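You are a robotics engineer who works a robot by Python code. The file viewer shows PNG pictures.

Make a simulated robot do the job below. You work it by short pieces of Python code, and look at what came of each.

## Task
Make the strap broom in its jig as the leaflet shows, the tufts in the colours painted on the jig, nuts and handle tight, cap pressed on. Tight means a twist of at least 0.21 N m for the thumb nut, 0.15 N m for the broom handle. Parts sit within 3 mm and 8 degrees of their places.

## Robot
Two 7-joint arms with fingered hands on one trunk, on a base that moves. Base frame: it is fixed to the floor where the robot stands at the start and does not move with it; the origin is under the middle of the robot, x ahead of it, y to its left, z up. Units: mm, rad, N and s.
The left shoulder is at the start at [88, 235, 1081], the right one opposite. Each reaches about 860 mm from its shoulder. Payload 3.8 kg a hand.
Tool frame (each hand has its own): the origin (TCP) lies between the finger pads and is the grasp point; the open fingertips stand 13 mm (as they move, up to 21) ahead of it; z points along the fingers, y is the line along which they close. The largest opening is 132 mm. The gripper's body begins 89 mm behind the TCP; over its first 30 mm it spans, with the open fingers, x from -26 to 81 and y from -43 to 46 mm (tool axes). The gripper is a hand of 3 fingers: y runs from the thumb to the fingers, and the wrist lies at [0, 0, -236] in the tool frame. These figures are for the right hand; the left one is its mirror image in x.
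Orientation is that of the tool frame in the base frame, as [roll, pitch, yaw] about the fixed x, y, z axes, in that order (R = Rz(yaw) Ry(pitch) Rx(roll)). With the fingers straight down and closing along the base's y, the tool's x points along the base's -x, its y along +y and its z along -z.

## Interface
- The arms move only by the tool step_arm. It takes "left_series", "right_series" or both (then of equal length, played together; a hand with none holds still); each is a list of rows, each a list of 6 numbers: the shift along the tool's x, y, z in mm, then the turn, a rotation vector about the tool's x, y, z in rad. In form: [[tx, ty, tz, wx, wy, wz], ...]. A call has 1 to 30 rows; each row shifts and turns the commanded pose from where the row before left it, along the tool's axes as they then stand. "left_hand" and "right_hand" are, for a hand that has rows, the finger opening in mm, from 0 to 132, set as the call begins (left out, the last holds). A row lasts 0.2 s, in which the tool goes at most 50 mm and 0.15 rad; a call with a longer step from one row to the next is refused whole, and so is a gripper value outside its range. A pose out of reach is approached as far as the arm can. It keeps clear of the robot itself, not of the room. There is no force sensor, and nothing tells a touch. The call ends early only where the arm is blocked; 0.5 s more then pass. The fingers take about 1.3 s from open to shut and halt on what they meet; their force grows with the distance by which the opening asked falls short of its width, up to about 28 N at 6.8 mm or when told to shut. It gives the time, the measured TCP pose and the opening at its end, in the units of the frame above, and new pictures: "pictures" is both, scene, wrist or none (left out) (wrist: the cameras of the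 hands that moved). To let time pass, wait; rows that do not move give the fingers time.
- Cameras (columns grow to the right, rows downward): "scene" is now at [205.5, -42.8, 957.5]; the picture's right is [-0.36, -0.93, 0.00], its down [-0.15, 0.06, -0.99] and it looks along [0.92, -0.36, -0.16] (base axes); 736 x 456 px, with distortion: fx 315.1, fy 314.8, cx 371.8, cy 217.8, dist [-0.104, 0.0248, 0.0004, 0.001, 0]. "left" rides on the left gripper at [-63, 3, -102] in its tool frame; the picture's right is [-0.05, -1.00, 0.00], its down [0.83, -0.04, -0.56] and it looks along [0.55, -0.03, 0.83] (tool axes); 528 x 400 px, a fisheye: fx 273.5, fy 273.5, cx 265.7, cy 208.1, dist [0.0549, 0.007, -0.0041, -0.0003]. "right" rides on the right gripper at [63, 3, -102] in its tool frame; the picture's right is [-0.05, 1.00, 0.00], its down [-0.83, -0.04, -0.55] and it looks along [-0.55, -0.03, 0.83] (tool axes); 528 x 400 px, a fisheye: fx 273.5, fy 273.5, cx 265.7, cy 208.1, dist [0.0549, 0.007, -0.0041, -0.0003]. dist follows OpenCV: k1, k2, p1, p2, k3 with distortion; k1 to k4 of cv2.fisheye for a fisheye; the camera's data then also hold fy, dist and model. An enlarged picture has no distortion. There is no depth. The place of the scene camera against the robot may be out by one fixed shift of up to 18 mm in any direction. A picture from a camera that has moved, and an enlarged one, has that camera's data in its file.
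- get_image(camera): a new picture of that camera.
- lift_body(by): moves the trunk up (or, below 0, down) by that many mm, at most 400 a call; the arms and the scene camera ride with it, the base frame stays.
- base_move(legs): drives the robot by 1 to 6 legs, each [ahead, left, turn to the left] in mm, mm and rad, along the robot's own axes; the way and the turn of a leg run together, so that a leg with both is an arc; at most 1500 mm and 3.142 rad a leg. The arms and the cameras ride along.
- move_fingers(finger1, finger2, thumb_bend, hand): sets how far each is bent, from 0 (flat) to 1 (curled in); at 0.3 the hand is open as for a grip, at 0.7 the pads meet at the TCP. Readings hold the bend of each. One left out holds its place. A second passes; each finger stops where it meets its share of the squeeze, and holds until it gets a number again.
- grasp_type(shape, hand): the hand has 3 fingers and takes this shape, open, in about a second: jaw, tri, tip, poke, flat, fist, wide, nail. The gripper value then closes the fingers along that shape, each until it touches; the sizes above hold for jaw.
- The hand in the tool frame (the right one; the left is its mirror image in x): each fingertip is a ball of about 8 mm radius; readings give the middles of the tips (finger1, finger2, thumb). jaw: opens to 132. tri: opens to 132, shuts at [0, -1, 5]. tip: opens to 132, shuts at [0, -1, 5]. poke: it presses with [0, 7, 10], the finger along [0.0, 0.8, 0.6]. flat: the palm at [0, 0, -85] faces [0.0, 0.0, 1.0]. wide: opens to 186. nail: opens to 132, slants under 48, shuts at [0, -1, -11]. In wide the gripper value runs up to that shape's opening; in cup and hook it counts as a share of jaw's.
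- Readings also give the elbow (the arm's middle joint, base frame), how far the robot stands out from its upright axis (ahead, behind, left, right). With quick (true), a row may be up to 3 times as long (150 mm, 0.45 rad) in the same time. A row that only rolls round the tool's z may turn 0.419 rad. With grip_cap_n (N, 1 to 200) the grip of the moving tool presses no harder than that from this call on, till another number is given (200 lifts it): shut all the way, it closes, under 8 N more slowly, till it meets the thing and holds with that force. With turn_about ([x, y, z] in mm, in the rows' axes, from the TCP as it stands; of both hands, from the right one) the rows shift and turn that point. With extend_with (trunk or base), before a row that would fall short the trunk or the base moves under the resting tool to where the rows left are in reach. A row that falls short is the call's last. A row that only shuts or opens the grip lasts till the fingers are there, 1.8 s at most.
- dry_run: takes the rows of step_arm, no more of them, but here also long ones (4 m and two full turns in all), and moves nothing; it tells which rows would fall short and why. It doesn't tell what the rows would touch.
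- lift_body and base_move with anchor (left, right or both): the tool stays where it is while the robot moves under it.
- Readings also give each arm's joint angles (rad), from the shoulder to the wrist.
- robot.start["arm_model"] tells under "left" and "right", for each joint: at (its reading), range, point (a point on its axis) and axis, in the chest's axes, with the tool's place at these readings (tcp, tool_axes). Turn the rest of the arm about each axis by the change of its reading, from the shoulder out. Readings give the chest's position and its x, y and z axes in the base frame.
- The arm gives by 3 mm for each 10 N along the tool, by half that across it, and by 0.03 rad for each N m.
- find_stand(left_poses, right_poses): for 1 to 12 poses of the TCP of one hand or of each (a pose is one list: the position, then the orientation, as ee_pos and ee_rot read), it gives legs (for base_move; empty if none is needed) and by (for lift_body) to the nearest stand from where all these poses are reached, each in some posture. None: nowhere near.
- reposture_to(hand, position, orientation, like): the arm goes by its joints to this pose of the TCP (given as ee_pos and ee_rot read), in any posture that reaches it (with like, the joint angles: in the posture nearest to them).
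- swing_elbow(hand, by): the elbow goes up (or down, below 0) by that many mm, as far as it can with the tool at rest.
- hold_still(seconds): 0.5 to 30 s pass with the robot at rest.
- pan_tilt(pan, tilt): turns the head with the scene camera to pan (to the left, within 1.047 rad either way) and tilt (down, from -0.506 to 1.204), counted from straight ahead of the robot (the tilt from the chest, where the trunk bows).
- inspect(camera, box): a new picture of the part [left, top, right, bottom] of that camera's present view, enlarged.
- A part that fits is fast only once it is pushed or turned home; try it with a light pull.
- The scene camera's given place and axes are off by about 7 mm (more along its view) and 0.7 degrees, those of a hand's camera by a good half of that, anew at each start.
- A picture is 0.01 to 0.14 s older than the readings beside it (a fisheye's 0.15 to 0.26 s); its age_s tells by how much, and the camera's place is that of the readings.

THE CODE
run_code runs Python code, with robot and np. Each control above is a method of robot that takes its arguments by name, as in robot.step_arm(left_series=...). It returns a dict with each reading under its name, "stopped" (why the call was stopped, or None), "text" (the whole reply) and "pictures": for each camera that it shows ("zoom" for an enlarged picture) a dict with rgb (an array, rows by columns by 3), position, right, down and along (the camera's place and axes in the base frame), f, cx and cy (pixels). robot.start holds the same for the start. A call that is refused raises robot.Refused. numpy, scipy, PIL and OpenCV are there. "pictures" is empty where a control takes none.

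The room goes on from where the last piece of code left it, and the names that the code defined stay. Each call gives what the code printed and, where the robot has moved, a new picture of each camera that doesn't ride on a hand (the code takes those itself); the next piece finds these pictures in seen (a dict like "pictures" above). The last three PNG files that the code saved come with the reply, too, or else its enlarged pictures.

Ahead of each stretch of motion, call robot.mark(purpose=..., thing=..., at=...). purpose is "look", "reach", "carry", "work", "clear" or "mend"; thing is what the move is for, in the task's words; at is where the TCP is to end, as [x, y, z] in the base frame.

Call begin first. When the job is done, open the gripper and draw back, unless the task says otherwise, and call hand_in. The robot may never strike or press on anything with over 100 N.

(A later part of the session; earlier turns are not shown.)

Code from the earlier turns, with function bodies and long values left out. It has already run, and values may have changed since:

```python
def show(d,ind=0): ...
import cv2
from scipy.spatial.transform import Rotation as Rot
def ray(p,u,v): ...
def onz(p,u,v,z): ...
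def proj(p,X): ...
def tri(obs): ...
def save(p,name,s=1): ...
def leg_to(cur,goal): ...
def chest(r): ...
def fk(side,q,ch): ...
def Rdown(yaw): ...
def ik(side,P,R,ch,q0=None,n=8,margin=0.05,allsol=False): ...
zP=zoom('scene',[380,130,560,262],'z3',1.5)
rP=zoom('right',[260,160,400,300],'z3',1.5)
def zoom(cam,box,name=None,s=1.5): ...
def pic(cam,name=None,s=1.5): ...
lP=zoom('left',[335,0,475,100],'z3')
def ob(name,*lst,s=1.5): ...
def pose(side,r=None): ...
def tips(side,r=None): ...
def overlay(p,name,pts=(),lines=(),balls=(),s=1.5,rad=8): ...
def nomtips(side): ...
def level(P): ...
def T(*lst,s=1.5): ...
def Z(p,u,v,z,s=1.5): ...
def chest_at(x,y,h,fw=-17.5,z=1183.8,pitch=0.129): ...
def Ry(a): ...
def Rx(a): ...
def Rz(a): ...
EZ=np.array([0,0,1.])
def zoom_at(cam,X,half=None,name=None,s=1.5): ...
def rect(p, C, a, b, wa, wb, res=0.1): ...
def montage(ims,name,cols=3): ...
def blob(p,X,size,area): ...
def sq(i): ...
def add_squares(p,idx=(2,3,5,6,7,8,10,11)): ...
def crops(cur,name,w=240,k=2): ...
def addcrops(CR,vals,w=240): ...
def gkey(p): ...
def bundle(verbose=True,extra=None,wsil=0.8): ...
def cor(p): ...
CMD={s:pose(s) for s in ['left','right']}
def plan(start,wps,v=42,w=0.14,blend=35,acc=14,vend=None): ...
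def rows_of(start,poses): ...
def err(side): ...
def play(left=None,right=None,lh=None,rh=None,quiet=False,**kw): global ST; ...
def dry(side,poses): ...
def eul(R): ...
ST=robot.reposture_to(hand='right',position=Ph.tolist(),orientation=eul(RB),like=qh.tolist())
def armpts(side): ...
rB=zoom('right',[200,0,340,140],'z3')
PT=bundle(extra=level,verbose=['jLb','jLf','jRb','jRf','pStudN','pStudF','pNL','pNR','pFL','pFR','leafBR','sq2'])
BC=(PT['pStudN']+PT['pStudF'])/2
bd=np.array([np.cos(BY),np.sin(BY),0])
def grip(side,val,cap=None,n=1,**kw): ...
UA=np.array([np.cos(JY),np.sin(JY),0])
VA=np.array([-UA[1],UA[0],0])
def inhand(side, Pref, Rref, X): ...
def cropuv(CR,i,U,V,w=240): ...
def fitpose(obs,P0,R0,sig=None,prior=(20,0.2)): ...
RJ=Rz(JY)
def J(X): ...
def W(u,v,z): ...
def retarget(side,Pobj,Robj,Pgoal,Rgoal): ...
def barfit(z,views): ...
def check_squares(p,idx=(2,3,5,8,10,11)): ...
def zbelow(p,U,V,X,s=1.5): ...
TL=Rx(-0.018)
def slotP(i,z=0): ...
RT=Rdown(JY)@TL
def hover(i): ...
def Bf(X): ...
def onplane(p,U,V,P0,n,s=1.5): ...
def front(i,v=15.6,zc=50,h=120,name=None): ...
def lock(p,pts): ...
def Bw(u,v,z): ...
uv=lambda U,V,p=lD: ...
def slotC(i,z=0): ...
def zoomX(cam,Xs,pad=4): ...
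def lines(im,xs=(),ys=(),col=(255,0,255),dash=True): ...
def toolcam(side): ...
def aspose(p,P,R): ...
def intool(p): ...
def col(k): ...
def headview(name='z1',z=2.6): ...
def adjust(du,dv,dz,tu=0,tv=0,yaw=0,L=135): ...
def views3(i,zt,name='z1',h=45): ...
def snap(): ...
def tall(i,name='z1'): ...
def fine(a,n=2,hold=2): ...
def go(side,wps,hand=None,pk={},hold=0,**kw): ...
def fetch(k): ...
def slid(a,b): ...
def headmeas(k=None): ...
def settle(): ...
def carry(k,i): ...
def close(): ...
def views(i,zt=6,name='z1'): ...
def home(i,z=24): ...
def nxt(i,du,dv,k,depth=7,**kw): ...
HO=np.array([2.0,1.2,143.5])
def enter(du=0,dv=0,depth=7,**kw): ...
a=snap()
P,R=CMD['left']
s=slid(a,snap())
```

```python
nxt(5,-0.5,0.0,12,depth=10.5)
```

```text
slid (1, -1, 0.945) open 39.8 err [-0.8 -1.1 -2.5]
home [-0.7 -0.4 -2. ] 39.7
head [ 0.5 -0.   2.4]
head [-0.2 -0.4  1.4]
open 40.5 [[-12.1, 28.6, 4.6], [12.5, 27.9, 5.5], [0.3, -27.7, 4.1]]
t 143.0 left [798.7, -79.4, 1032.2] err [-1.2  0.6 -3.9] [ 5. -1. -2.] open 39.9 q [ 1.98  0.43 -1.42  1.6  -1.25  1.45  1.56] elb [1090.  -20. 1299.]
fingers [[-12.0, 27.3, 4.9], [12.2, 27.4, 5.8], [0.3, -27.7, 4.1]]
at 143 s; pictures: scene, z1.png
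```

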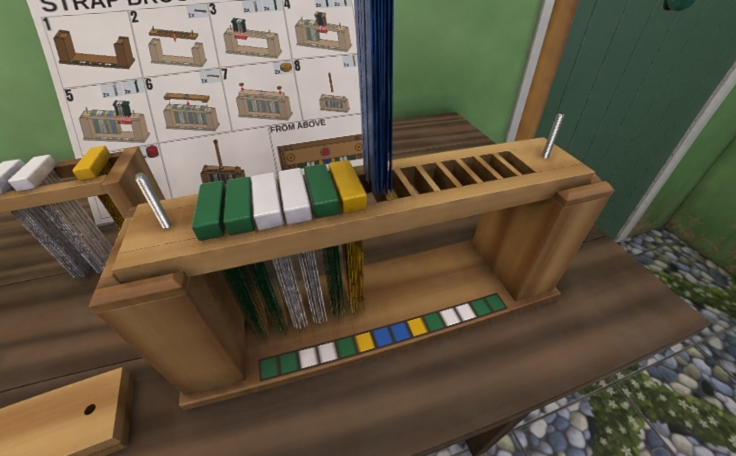

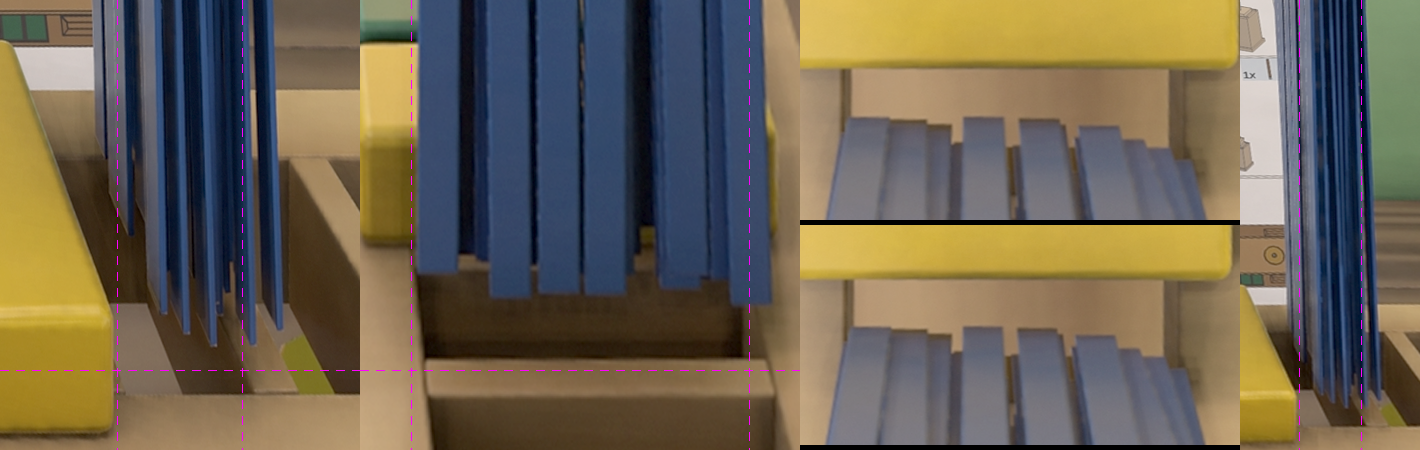

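```python
fine(adjust(3.2,-0.6,0.5,tv=-0.028));views(6,5)
```

```text
t 143.9 left [799.6, -80.7, 1034.3] err [ 0.2 -0.  -2.3] [4. 1. 1.] open 39.9 q [ 1.99  0.41 -1.42  1.57 -1.24  1.47  1.55] elb [1087.  -18. 1298.]
fingers [[-12.0, 27.3, 4.9], [12.2, 27.2, 3.7], [0.3, -27.7, 4.1]]
at 144 s; pictures: scene, z1.png
```

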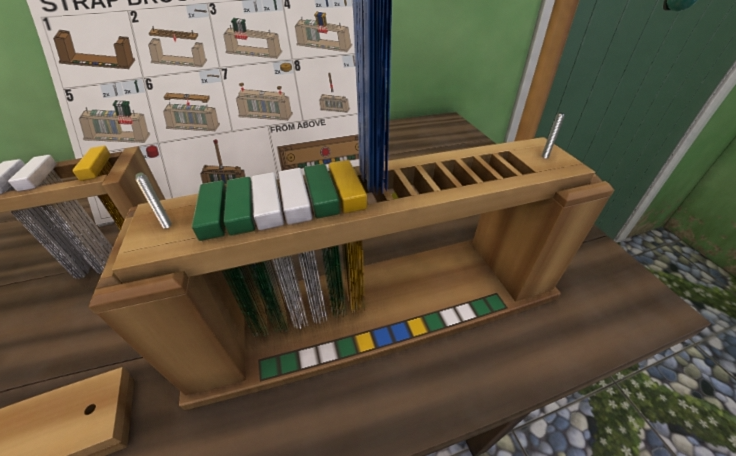

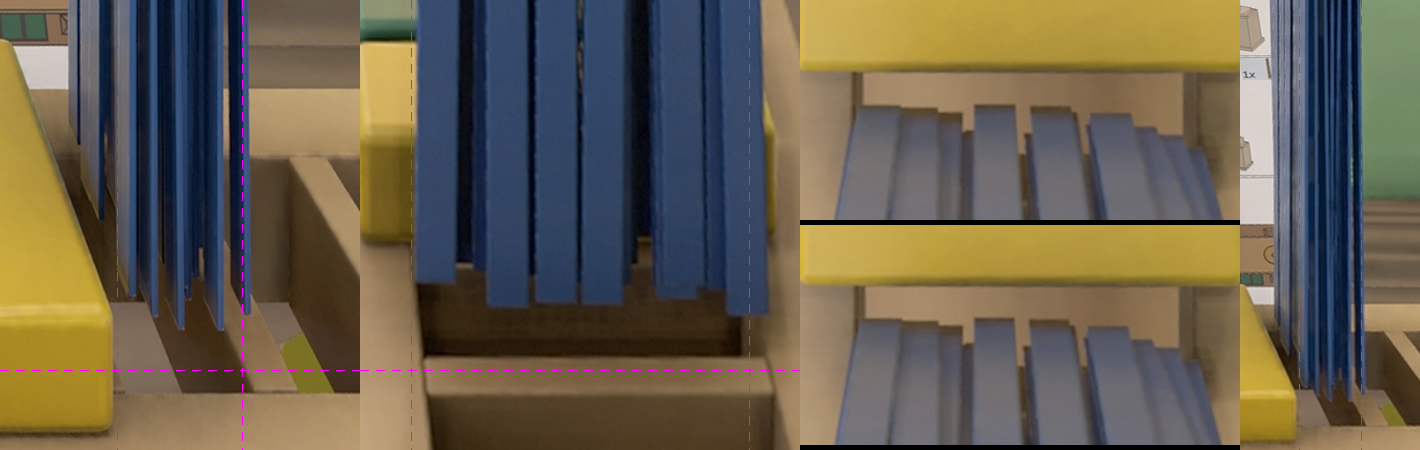

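```python
def carry(k,i):
    P,R=CMD['left']
    H=slotC(i)+RJ@HO
    robot.mark(purpose='carry',thing=col(k)+' tuft',at=[float(x) for x in slotC(i,16)])
    top=np.array([P[0],P[1],1062.])
    w=[(P+[0,0,12],R),(top,R),(H+[0,0,20]+UA*1-VA*2,RT),(H,RT)]
    go('left',w,pk=dict(v=42,acc=10,vend=3,blend=[0,22,8]),hold=2)
HO=np.array([2.3,0.8,144.0])
nxt(6,0.5,-0.7,13,depth=9)
```

```text
slid (0, 0, 0.953) open 39.9 err [ 0.5  2.1 -3. ]
home [-1.7 -0.2 -1.7] 39.3
head [-0.1 -1.4  2.6]
open 42.4 [[-11.8, 33.3, 5.4], [12.3, 27.5, 4.7], [-0.2, -28.6, 4.2]]
t 158.7 left [783.2, -84.1, 1034.1] err [-0.2 -1.9 -2.5] [-3. -2. -4.] open 38.6 q [ 2.05  0.38 -1.48  1.54 -1.19  1.4   1.53] elb [1070.  -14. 1310.]
fingers [[-12.5, 28.9, 4.3], [12.3, 27.5, 4.7], [0.3, -28.5, 3.7]]
at 159 s; pictures: scene, z1.png
```

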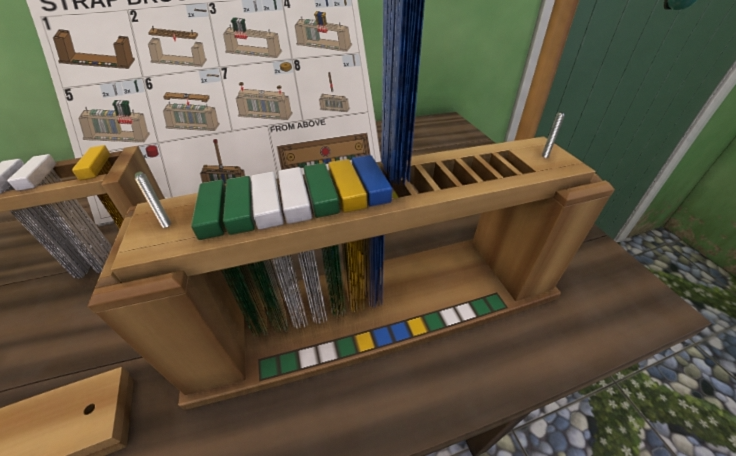

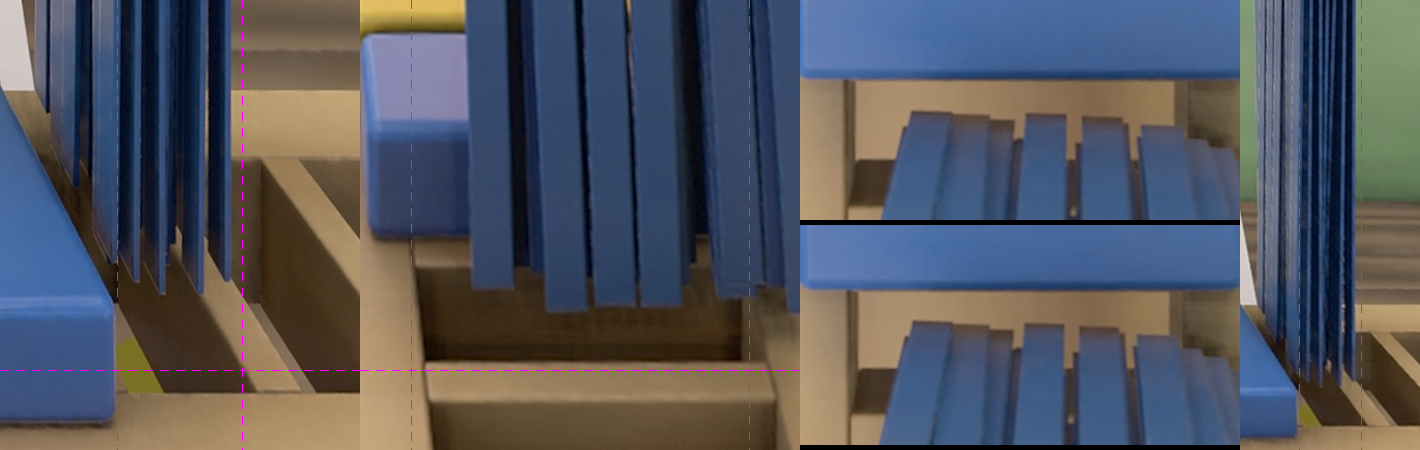

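```python
fine(adjust(0.9,4.5,-1.5,tu=0.024,yaw=0.022));views(7,5)
```

```text
t 159.6 left [783.5, -80.4, 1032.9] err [-0.7  0.5 -2.2] [ 1. -2. -2.] open 38.6 q [ 2.04  0.38 -1.48  1.53 -1.18  1.41  1.53] elb [1074.  -16. 1310.]
fingers [[-12.5, 28.9, 4.3], [12.3, 27.5, 4.7], [0.3, -28.5, 3.7]]
at 160 s; pictures: scene, z1.png
```

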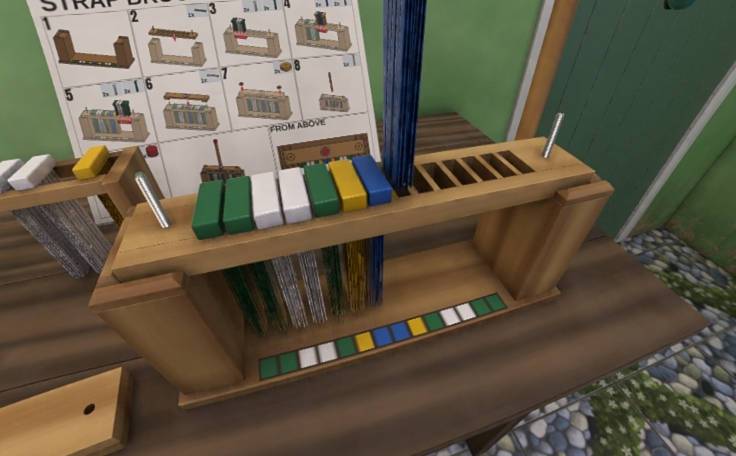

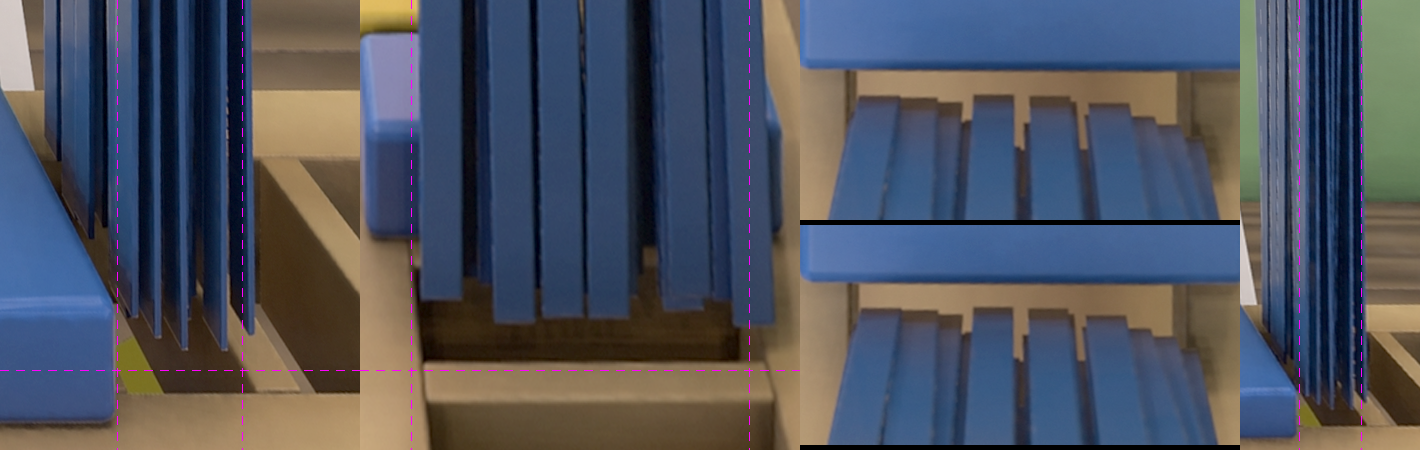

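```python
nxt(7,0.7,-0.2,0,depth=7)
```

```text
slid (-1, -1, 0.742) open 38.6 err [ 1.6 -1.7 -3.1]
home [ 1.2 -0.7 -0.6] 39.0
head [-0.6  2.   2.4]
head [-0.9  0.6  1.4]
open 39.7 [[-12.2, 28.9, 5.7], [12.8, 29.0, 5.9], [0.2, -27.4, 4.0]]
t 172.4 left [766.5, -83.5, 1035.5] err [ 0.   0.6 -1.1] [ 2.  3. -1.] open 39.0 q [ 2.08  0.34 -1.5   1.48 -1.16  1.38  1.51] elb [1055.  -13. 1315.]
fingers [[-12.2, 27.5, 4.9], [12.5, 29.1, 4.5], [0.3, -28.4, 3.7]]
at 172 s; pictures: scene, z1.png
```

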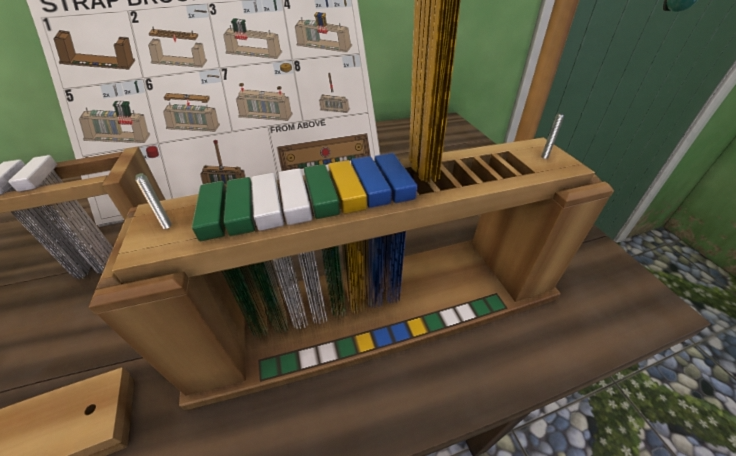

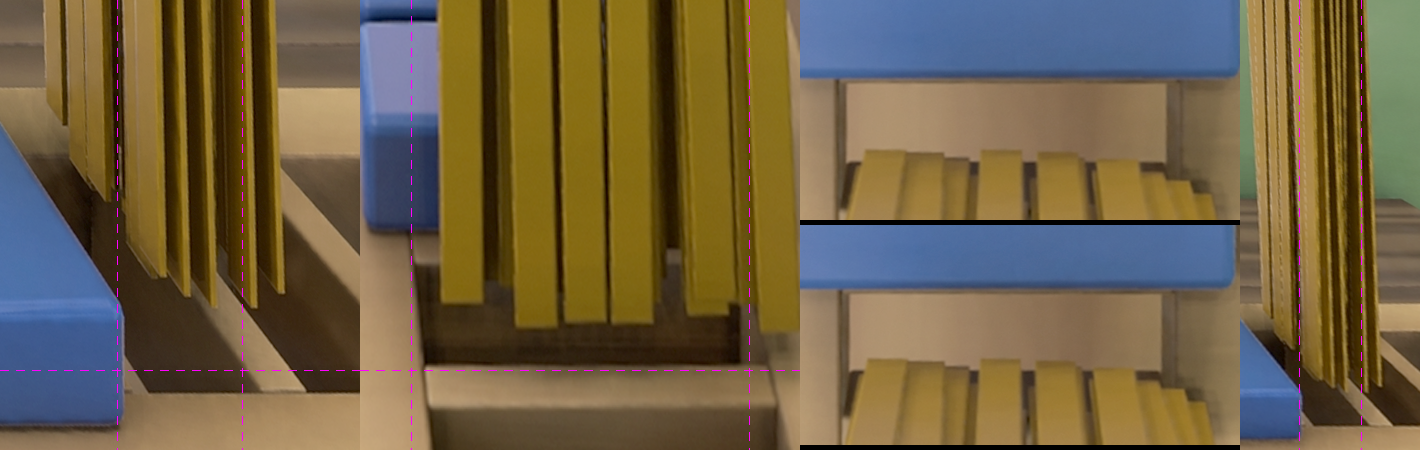

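```python
ps=zoomX('scene',[Bw(u,v,0) for u in(-5,-125) for v in(-30,30)])
im,_=rect(ps,Bw(-65,-0.3,0),-UA,VA,120,60,0.1)
xs=[]
for i in range(7,14): xs+=[600+(-65-(110.9-17*i)+s*6.25)*10 for s in(-1,1)]
im=lines((255*(im/255.)**0.7).astype(np.uint8),xs=xs,ys=[300-169,300+169]);im.save('z1.png')
print(Bf(cor(ps)['position']),Bf(cor(pic('right'))['position']))
```

```text
[ 59.96 170.12 126.74] [-287.04   37.24  221.03]
at 172 s; pictures: z1.png
```

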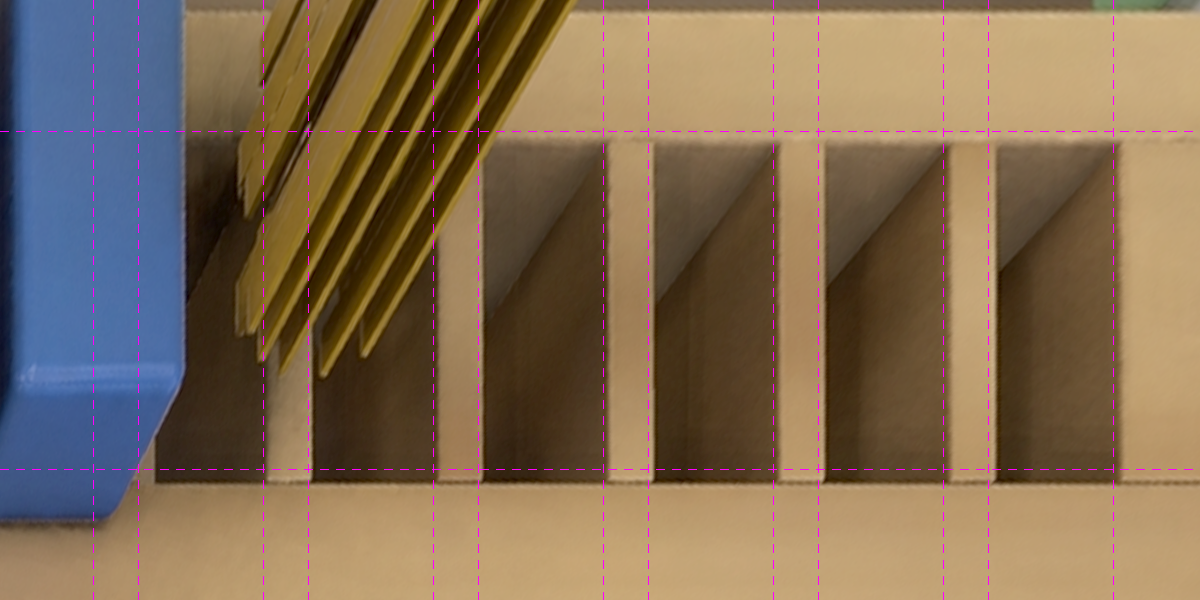

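```python
Cb=np.array([BC[0],BC[1],PT['pFL'][2]]);nb=np.cross(EZ,bd)
ims=[]
for p in [zP,rP,rB,lP]:
    im,_=rect(p,Cb,-bd,nb,260,36,0.2);ims.append(lines(im,xs=[650+(17*(i-6.5)+s*6.25)*5 for i in range(14) for s in(-1,1)]))
montage(ims,'z1',1)
pz=zoomX('scene',[Bw(u,v,z) for u in(-5,-45) for v in(5,25) for z in (0,10)]);save(pz,'z2')
pz=zoom('left',[235,95,305,165],'z3',1)
```

```text
at 172 s; pictures: z1.png, z2.png, z3.png
```

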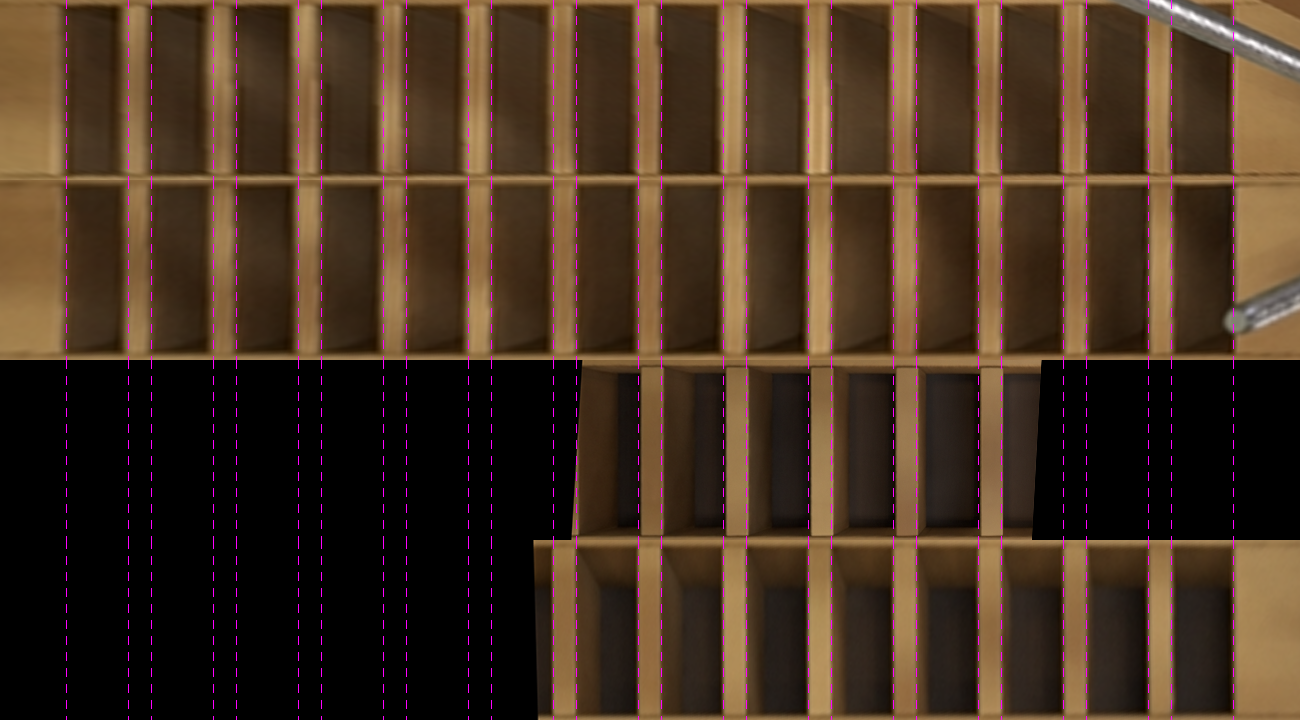

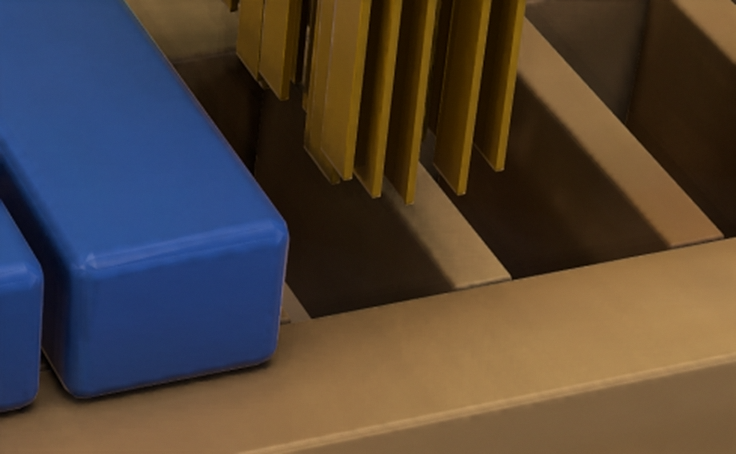

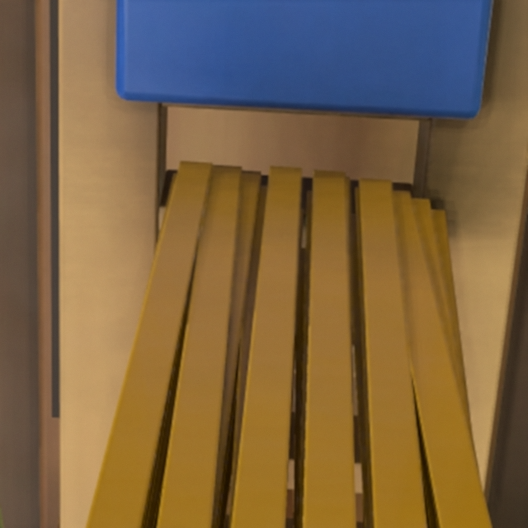

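```python
fine(adjust(3.3,1.2,-2.0,tv=-0.028));views(8,5)
```

```text
t 173.3 left [765.4, -82.3, 1032.4] err [-0.5  0.7 -2.2] [ 2. -2.  1.] open 39.0 q [ 2.08  0.31 -1.51  1.45 -1.15  1.41  1.5 ] elb [1046.  -10. 1315.]
fingers [[-12.2, 27.5, 4.9], [12.5, 29.1, 4.5], [0.3, -28.4, 3.7]]
at 173 s; pictures: scene, z1.png
```

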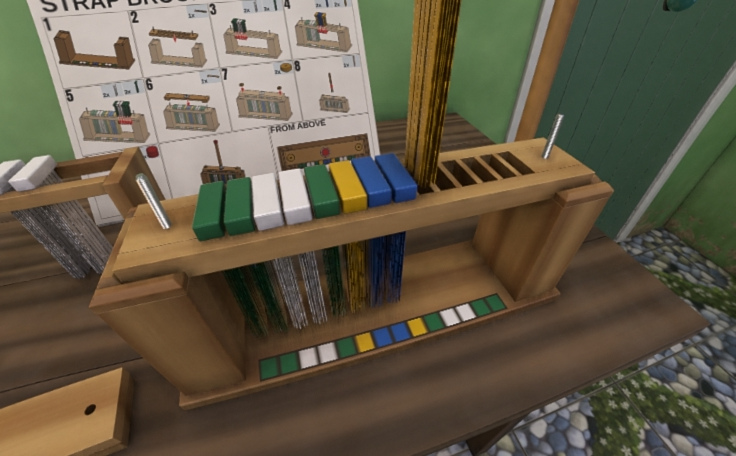

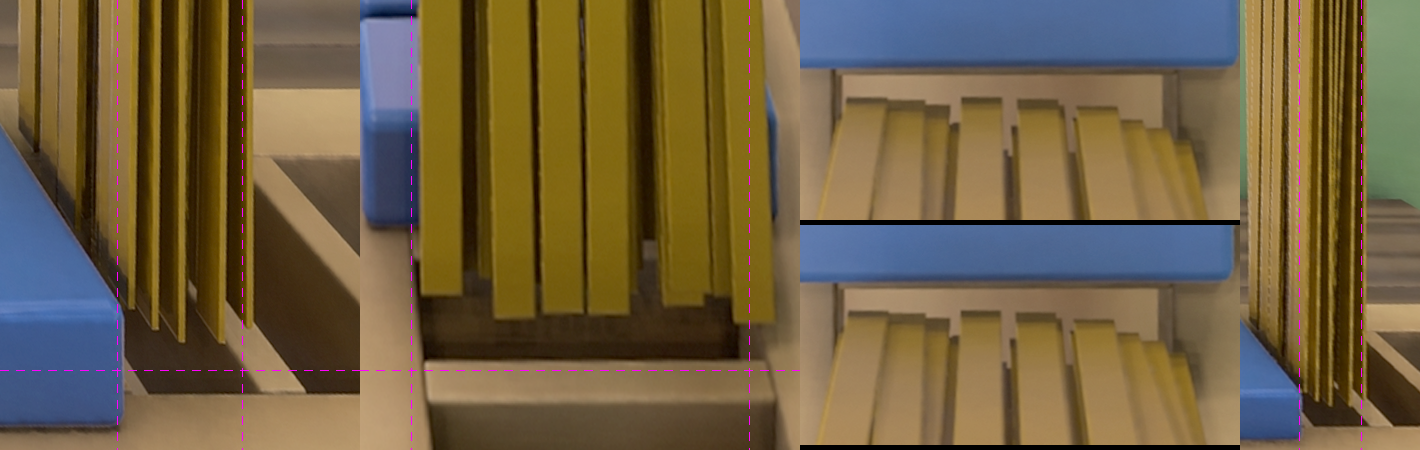

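```python
HO=np.array([3.0,1.6,143.5])
nxt(8,-0.1,-0.1,9,depth=7.5)
```

```text
slid (-1, 0, 0.985) open 39.0 err [-0.5  1.4 -1.4]
home [ 0.3 -0.7 -3.1] 39.0
head [-6.6  0.5 -5. ]
Traceback (most recent call last):
  File "code91", line 2, in <module>
    nxt(8,-0.1,-0.1,9,depth=7.5)
    ~~~^^^^^^^^^^^^^^^^^^^^^^^^^
  File "code81", line 13, in nxt
    fetch(k);im=settle();close();carry(k,i+1);views(i+1)
                ~~~~~~^^
  File "code73", line 15, in settle
    if np.abs(d).max()>3.5: im.save('z2.png');raise RuntimeError('head off')
                                              ^^^^^^^^^^^^^^^^^^^^^^^^^^^^^^
RuntimeError: head off
at 182 s; pictures: scene, z2.png
```

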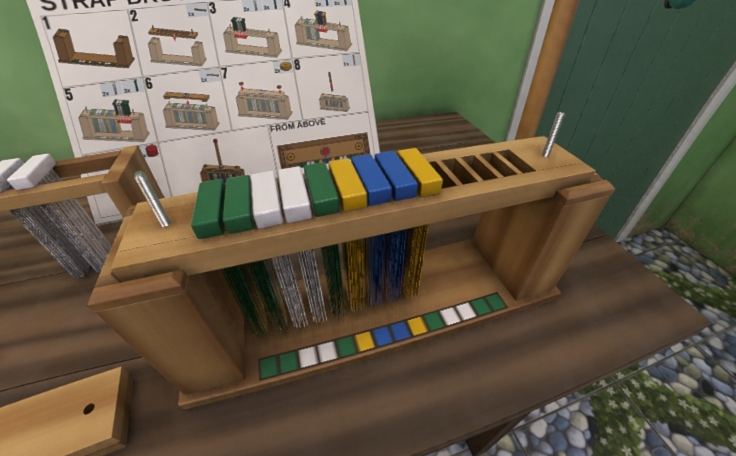

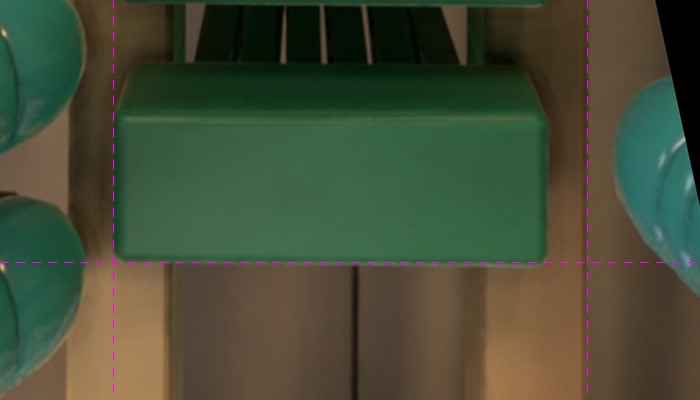

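```python
def headmeas(k=None):
    p=zoom('left',[195,130,345,280]);q=intool(p)
    im,_=rect(q,np.array([0,0,2.6]),TL.T@np.array([0,-1.,0]),np.array([1.,0,0]),70,40,0.1)
    f=cv2.GaussianBlur(im.astype(np.float32),(0,0),1.2)
    def edge(prof,a,b):
        g=np.linalg.norm(prof[2:]-prof[:-2],axis=1);return a+int(np.argmax(g[a-1:b-1]))
    pr=f[170:235].mean(0);l=edge(pr,100,160);r_=edge(pr,l+426,l+454);b=edge(f[:,220:480].mean(1),245,305)
    s=441./(r_-l);c=cor(q)['position']
    X=np.array([(b-199.5)/10,-((l+r_)/2-349.5)/10,2.6]);X=c+(X-c)*s;X[0]-=7.75
    return X,lines(im,xs=[l,r_],ys=[b])
im=settle();close();carry(9,9);views(9)
```

```text
head [-0.3  1.9  4.4]
head [-0.2  1.6  2.4]
open 42.3 [[-12.0, 27.4, 5.4], [11.7, 29.2, 6.4], [0.1, -32.2, 4.3]]
t 188.3 left [749.6, -84.6, 1036.0] err [-0.6  0.5 -0.1] [ 5.  5. -3.] open 38.5 q [ 2.14  0.29 -1.56  1.41 -1.09  1.35  1.47] elb [1033.   -8. 1325.]
fingers [[-12.5, 25.7, 5.4], [12.0, 27.1, 4.7], [0.1, -28.7, 3.7]]
at 188 s; pictures: scene, z1.png
```

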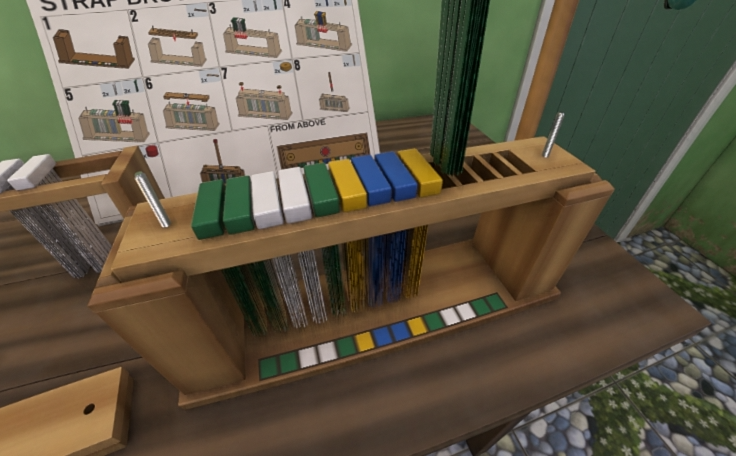

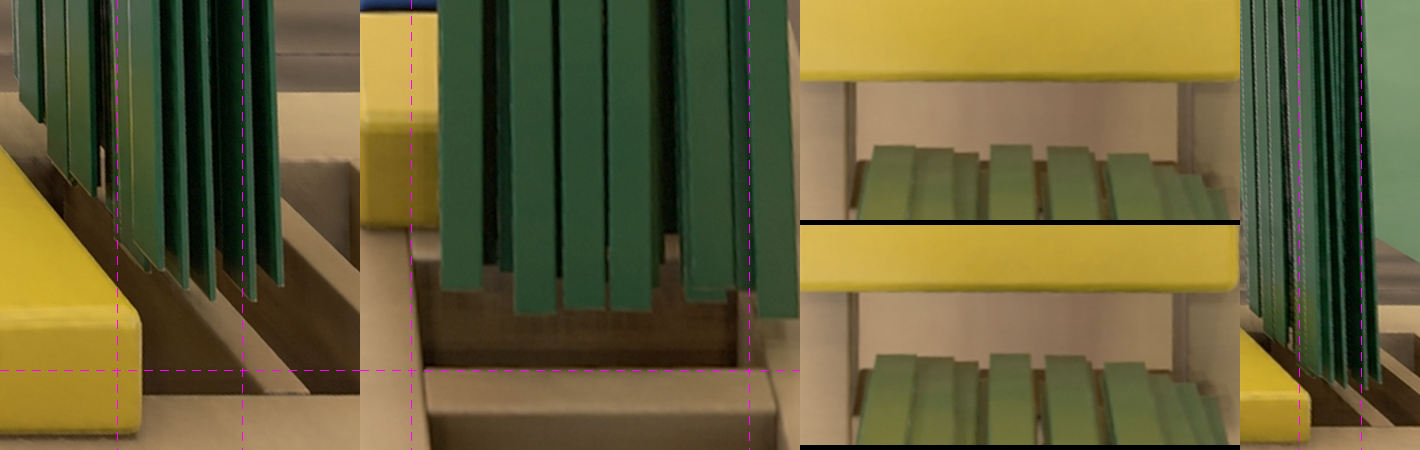

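```python
fine(adjust(3.3,1.2,-2.8,tv=-0.028));views(9,5)
```

```text
t 189.2 left [749.6, -84.6, 1031.6] err [ 0.  -0.7 -1.7] [-4. -0. -4.] open 38.5 q [ 2.14  0.26 -1.57  1.4  -1.09  1.36  1.48] elb [1025.   -5. 1326.]
fingers [[-12.5, 25.7, 5.4], [12.0, 27.1, 4.7], [0.1, -28.7, 3.7]]
at 189 s; pictures: scene, z1.png
```

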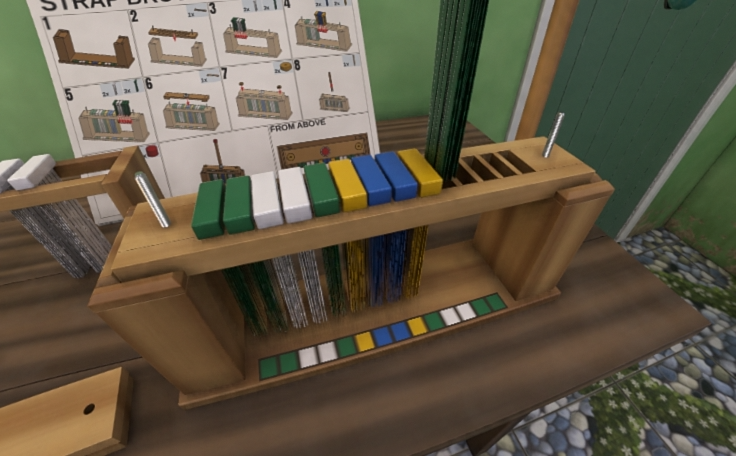

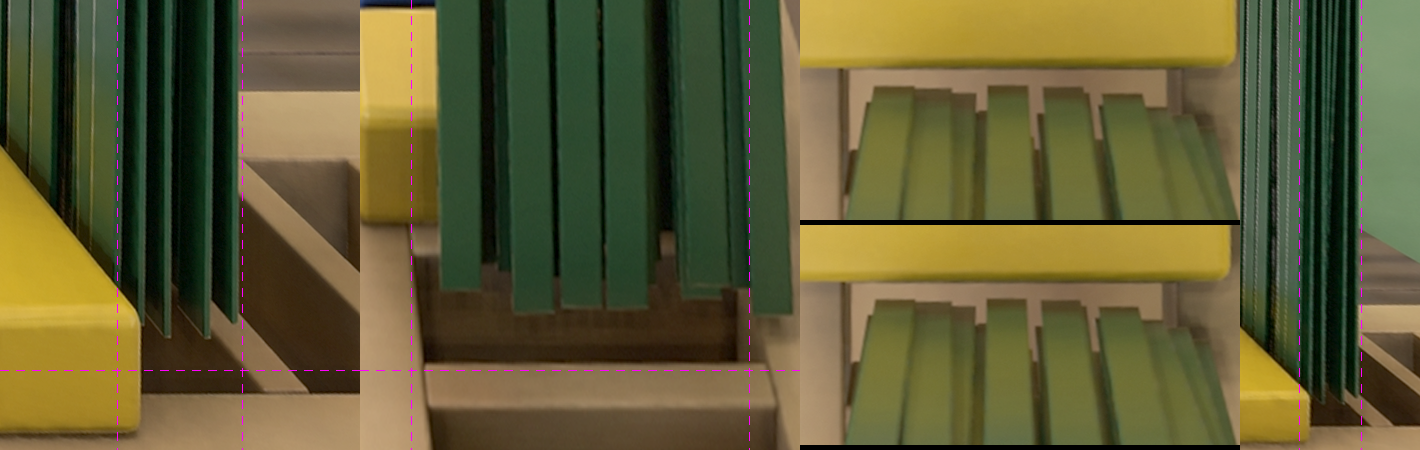

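```python
fine(adjust(-0.5,1.5,-0.8),n=1);views(9,4)
```

```text
t 189.9 left [749.1, -83.0, 1031.0] err [ 0.2 -0.5 -1.5] [-4. -0. -4.] open 38.5 q [ 2.14  0.26 -1.57  1.4  -1.09  1.36  1.48] elb [1025.   -5. 1326.]
fingers [[-12.5, 25.7, 5.4], [12.0, 27.1, 4.7], [0.1, -28.7, 3.7]]
at 190 s; pictures: scene, z1.png
```

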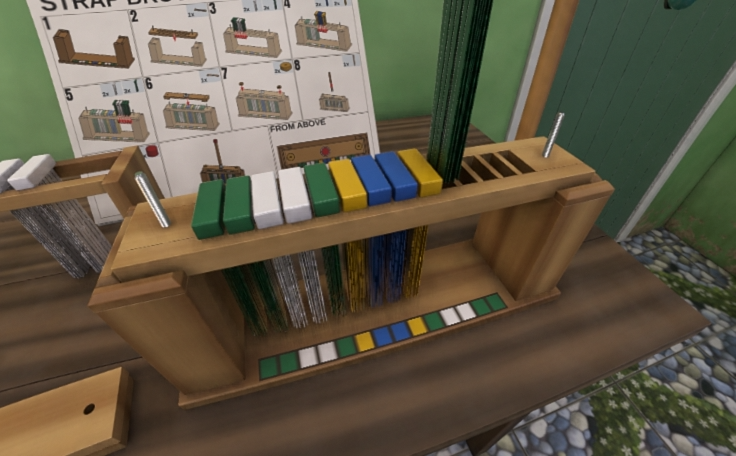

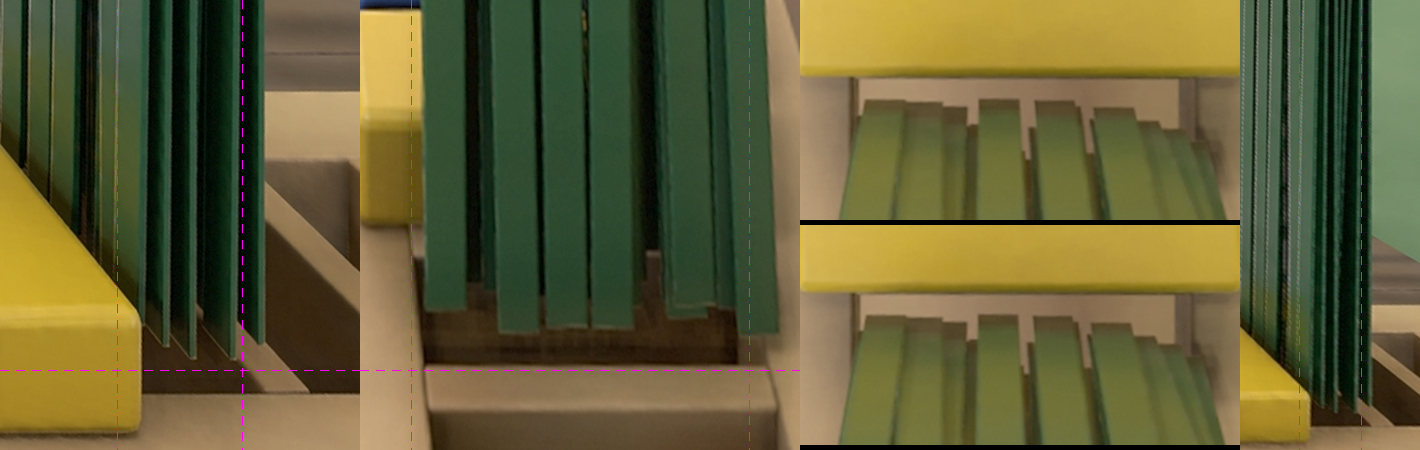

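```python
RT0=RT.copy();RT=Rot.from_rotvec(VA*(-0.012)).as_matrix()@RT0;HO=np.array([2.3,1.8,143.5])
nxt(9,0.3,0.0,2,depth=6.5)
```

```text
slid (0, 0, 0.98) open 38.5 err [-0.1  0.7 -2.1]
home [ 0.3 -0.8 -2.8] 38.4
head [-1.3  2.8  2.6]
head [-2.3  1.9  1.4]
open 39.5 [[-12.0, 29.6, 6.0], [12.3, 29.1, 5.8], [-0.3, -28.1, 4.4]]
t 203.3 left [732.6, -87.1, 1035.1] err [ 0.  -0.3 -1. ] [-0.  7.  3.] open 38.8 q [ 2.18  0.22 -1.61  1.34 -1.02  1.32  1.44] elb [1010.    1. 1330.]
fingers [[-12.0, 28.1, 4.0], [12.1, 28.8, 3.8], [-0.3, -28.1, 4.4]]
at 203 s; pictures: scene, z1.png
```

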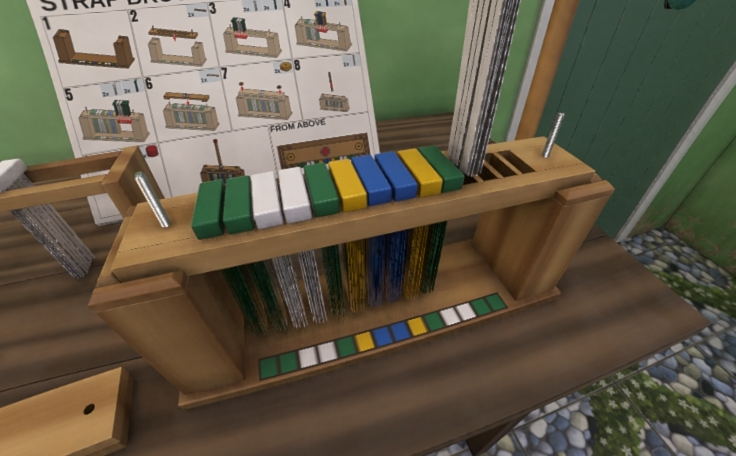

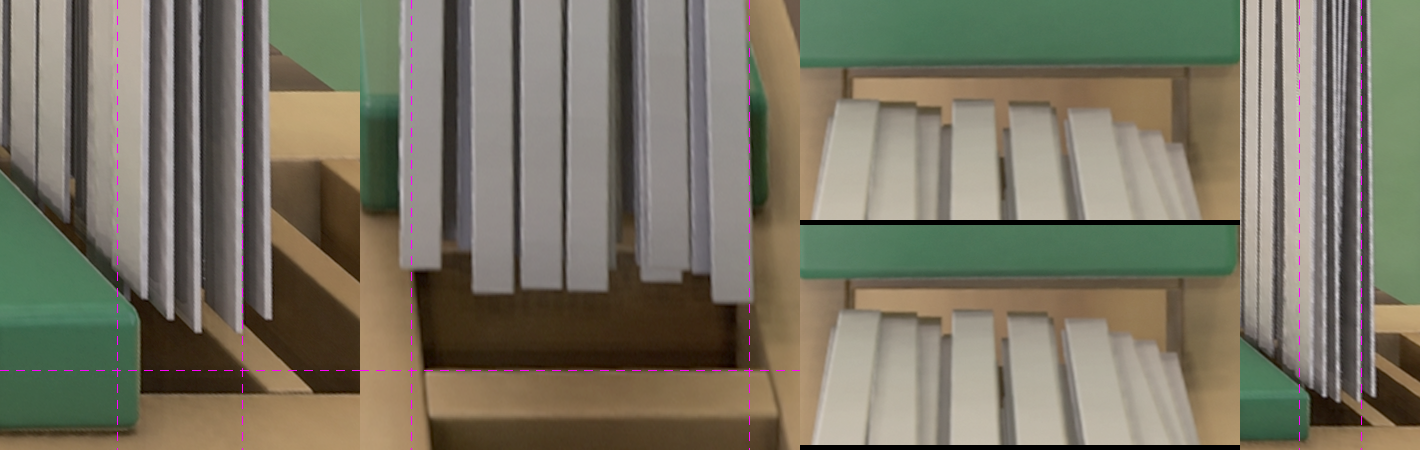

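```python
fine(adjust(-0.8,-1.9,-3.0));views(10,5)
```

```text
t 204.2 left [731.4, -88.8, 1031.8] err [-0.6  0.  -1.3] [-1. -1.  2.] open 38.8 q [ 2.18  0.21 -1.61  1.32 -1.03  1.33  1.44] elb [1006.    1. 1329.]
fingers [[-12.0, 28.1, 4.0], [12.1, 28.8, 3.8], [-0.3, -28.1, 4.4]]
at 204 s; pictures: scene, z1.png
```

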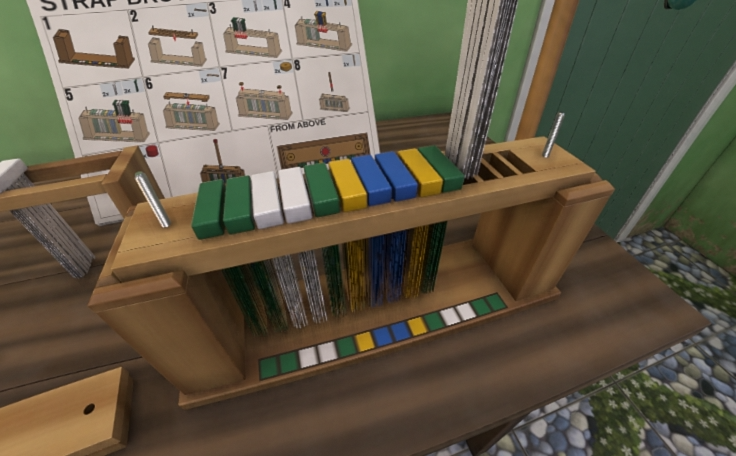

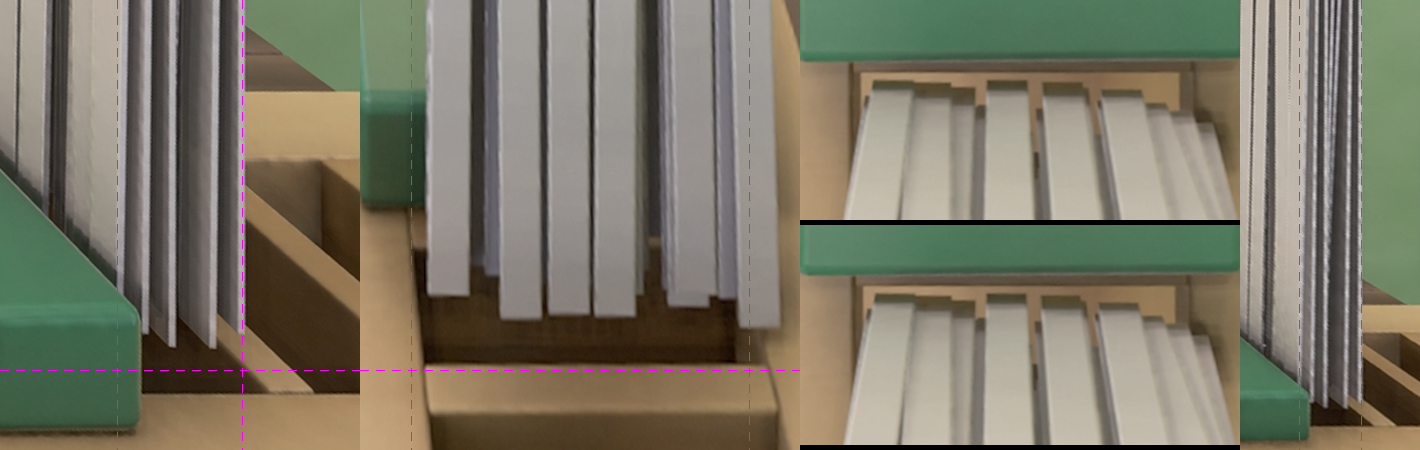

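```python
fine(adjust(-1.3,0.2,-0.6),n=1);views(10,4)
```

```text
t 204.9 left [729.8, -90.8, 1030.6] err [-0.9 -2.1 -1.9] [-1. -1.  2.] open 38.8 q [ 2.18  0.2  -1.61  1.31 -1.03  1.33  1.44] elb [1001.    2. 1330.]
fingers [[-12.0, 28.1, 4.0], [12.1, 28.8, 3.8], [-0.3, -28.1, 4.4]]
at 205 s; pictures: scene, z1.png
```

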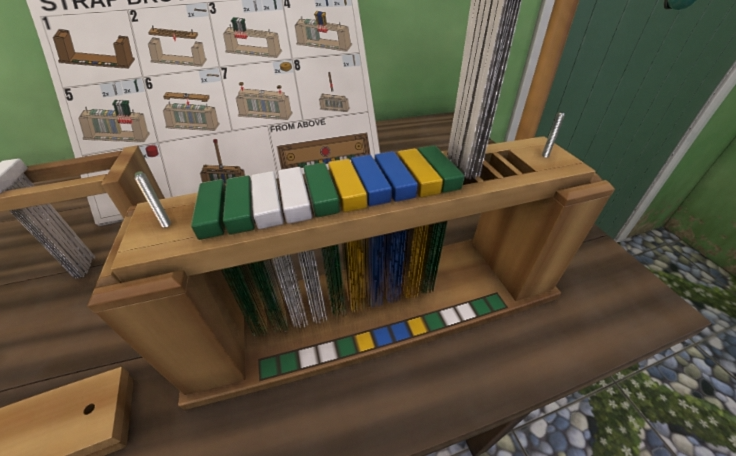

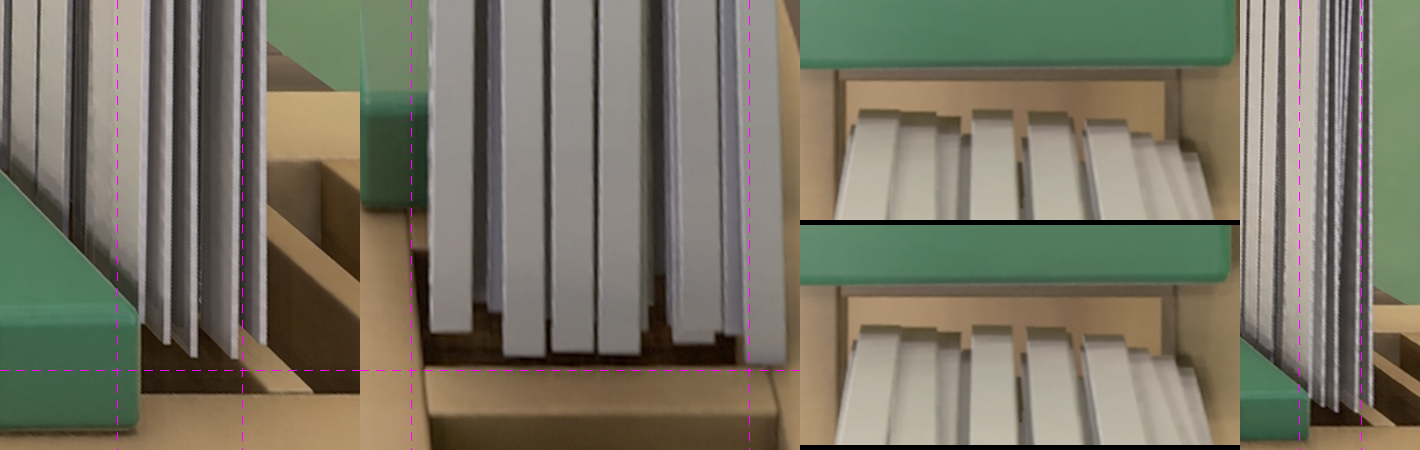

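```python
HO=np.array([2.0,1.2,143.0])
nxt(10,0.4,0.4,3,depth=6)
```

```text
slid (0, 0, 0.984) open 38.8 err [-0.9  0.6 -3.7]
home [ 0.7  0.  -1.9] 38.8
head [-1.7  3.1  4.1]
head [-2.1  1.2  1.4]
open 41.8 [[-11.6, 28.0, 5.7], [11.9, 27.6, 5.2], [-0.7, -30.1, 4.1]]
t 218.7 left [715.6, -89.7, 1034.1] err [ 0.2 -0.4 -1.6] [2. 1. 2.] open 38.2 q [ 2.22  0.16 -1.65  1.25 -0.96  1.32  1.4 ] elb [ 984.   10. 1334.]
fingers [[-12.3, 26.2, 5.3], [10.7, 25.4, 4.8], [0.2, -28.0, 3.8]]
at 219 s; pictures: scene, z1.png
```

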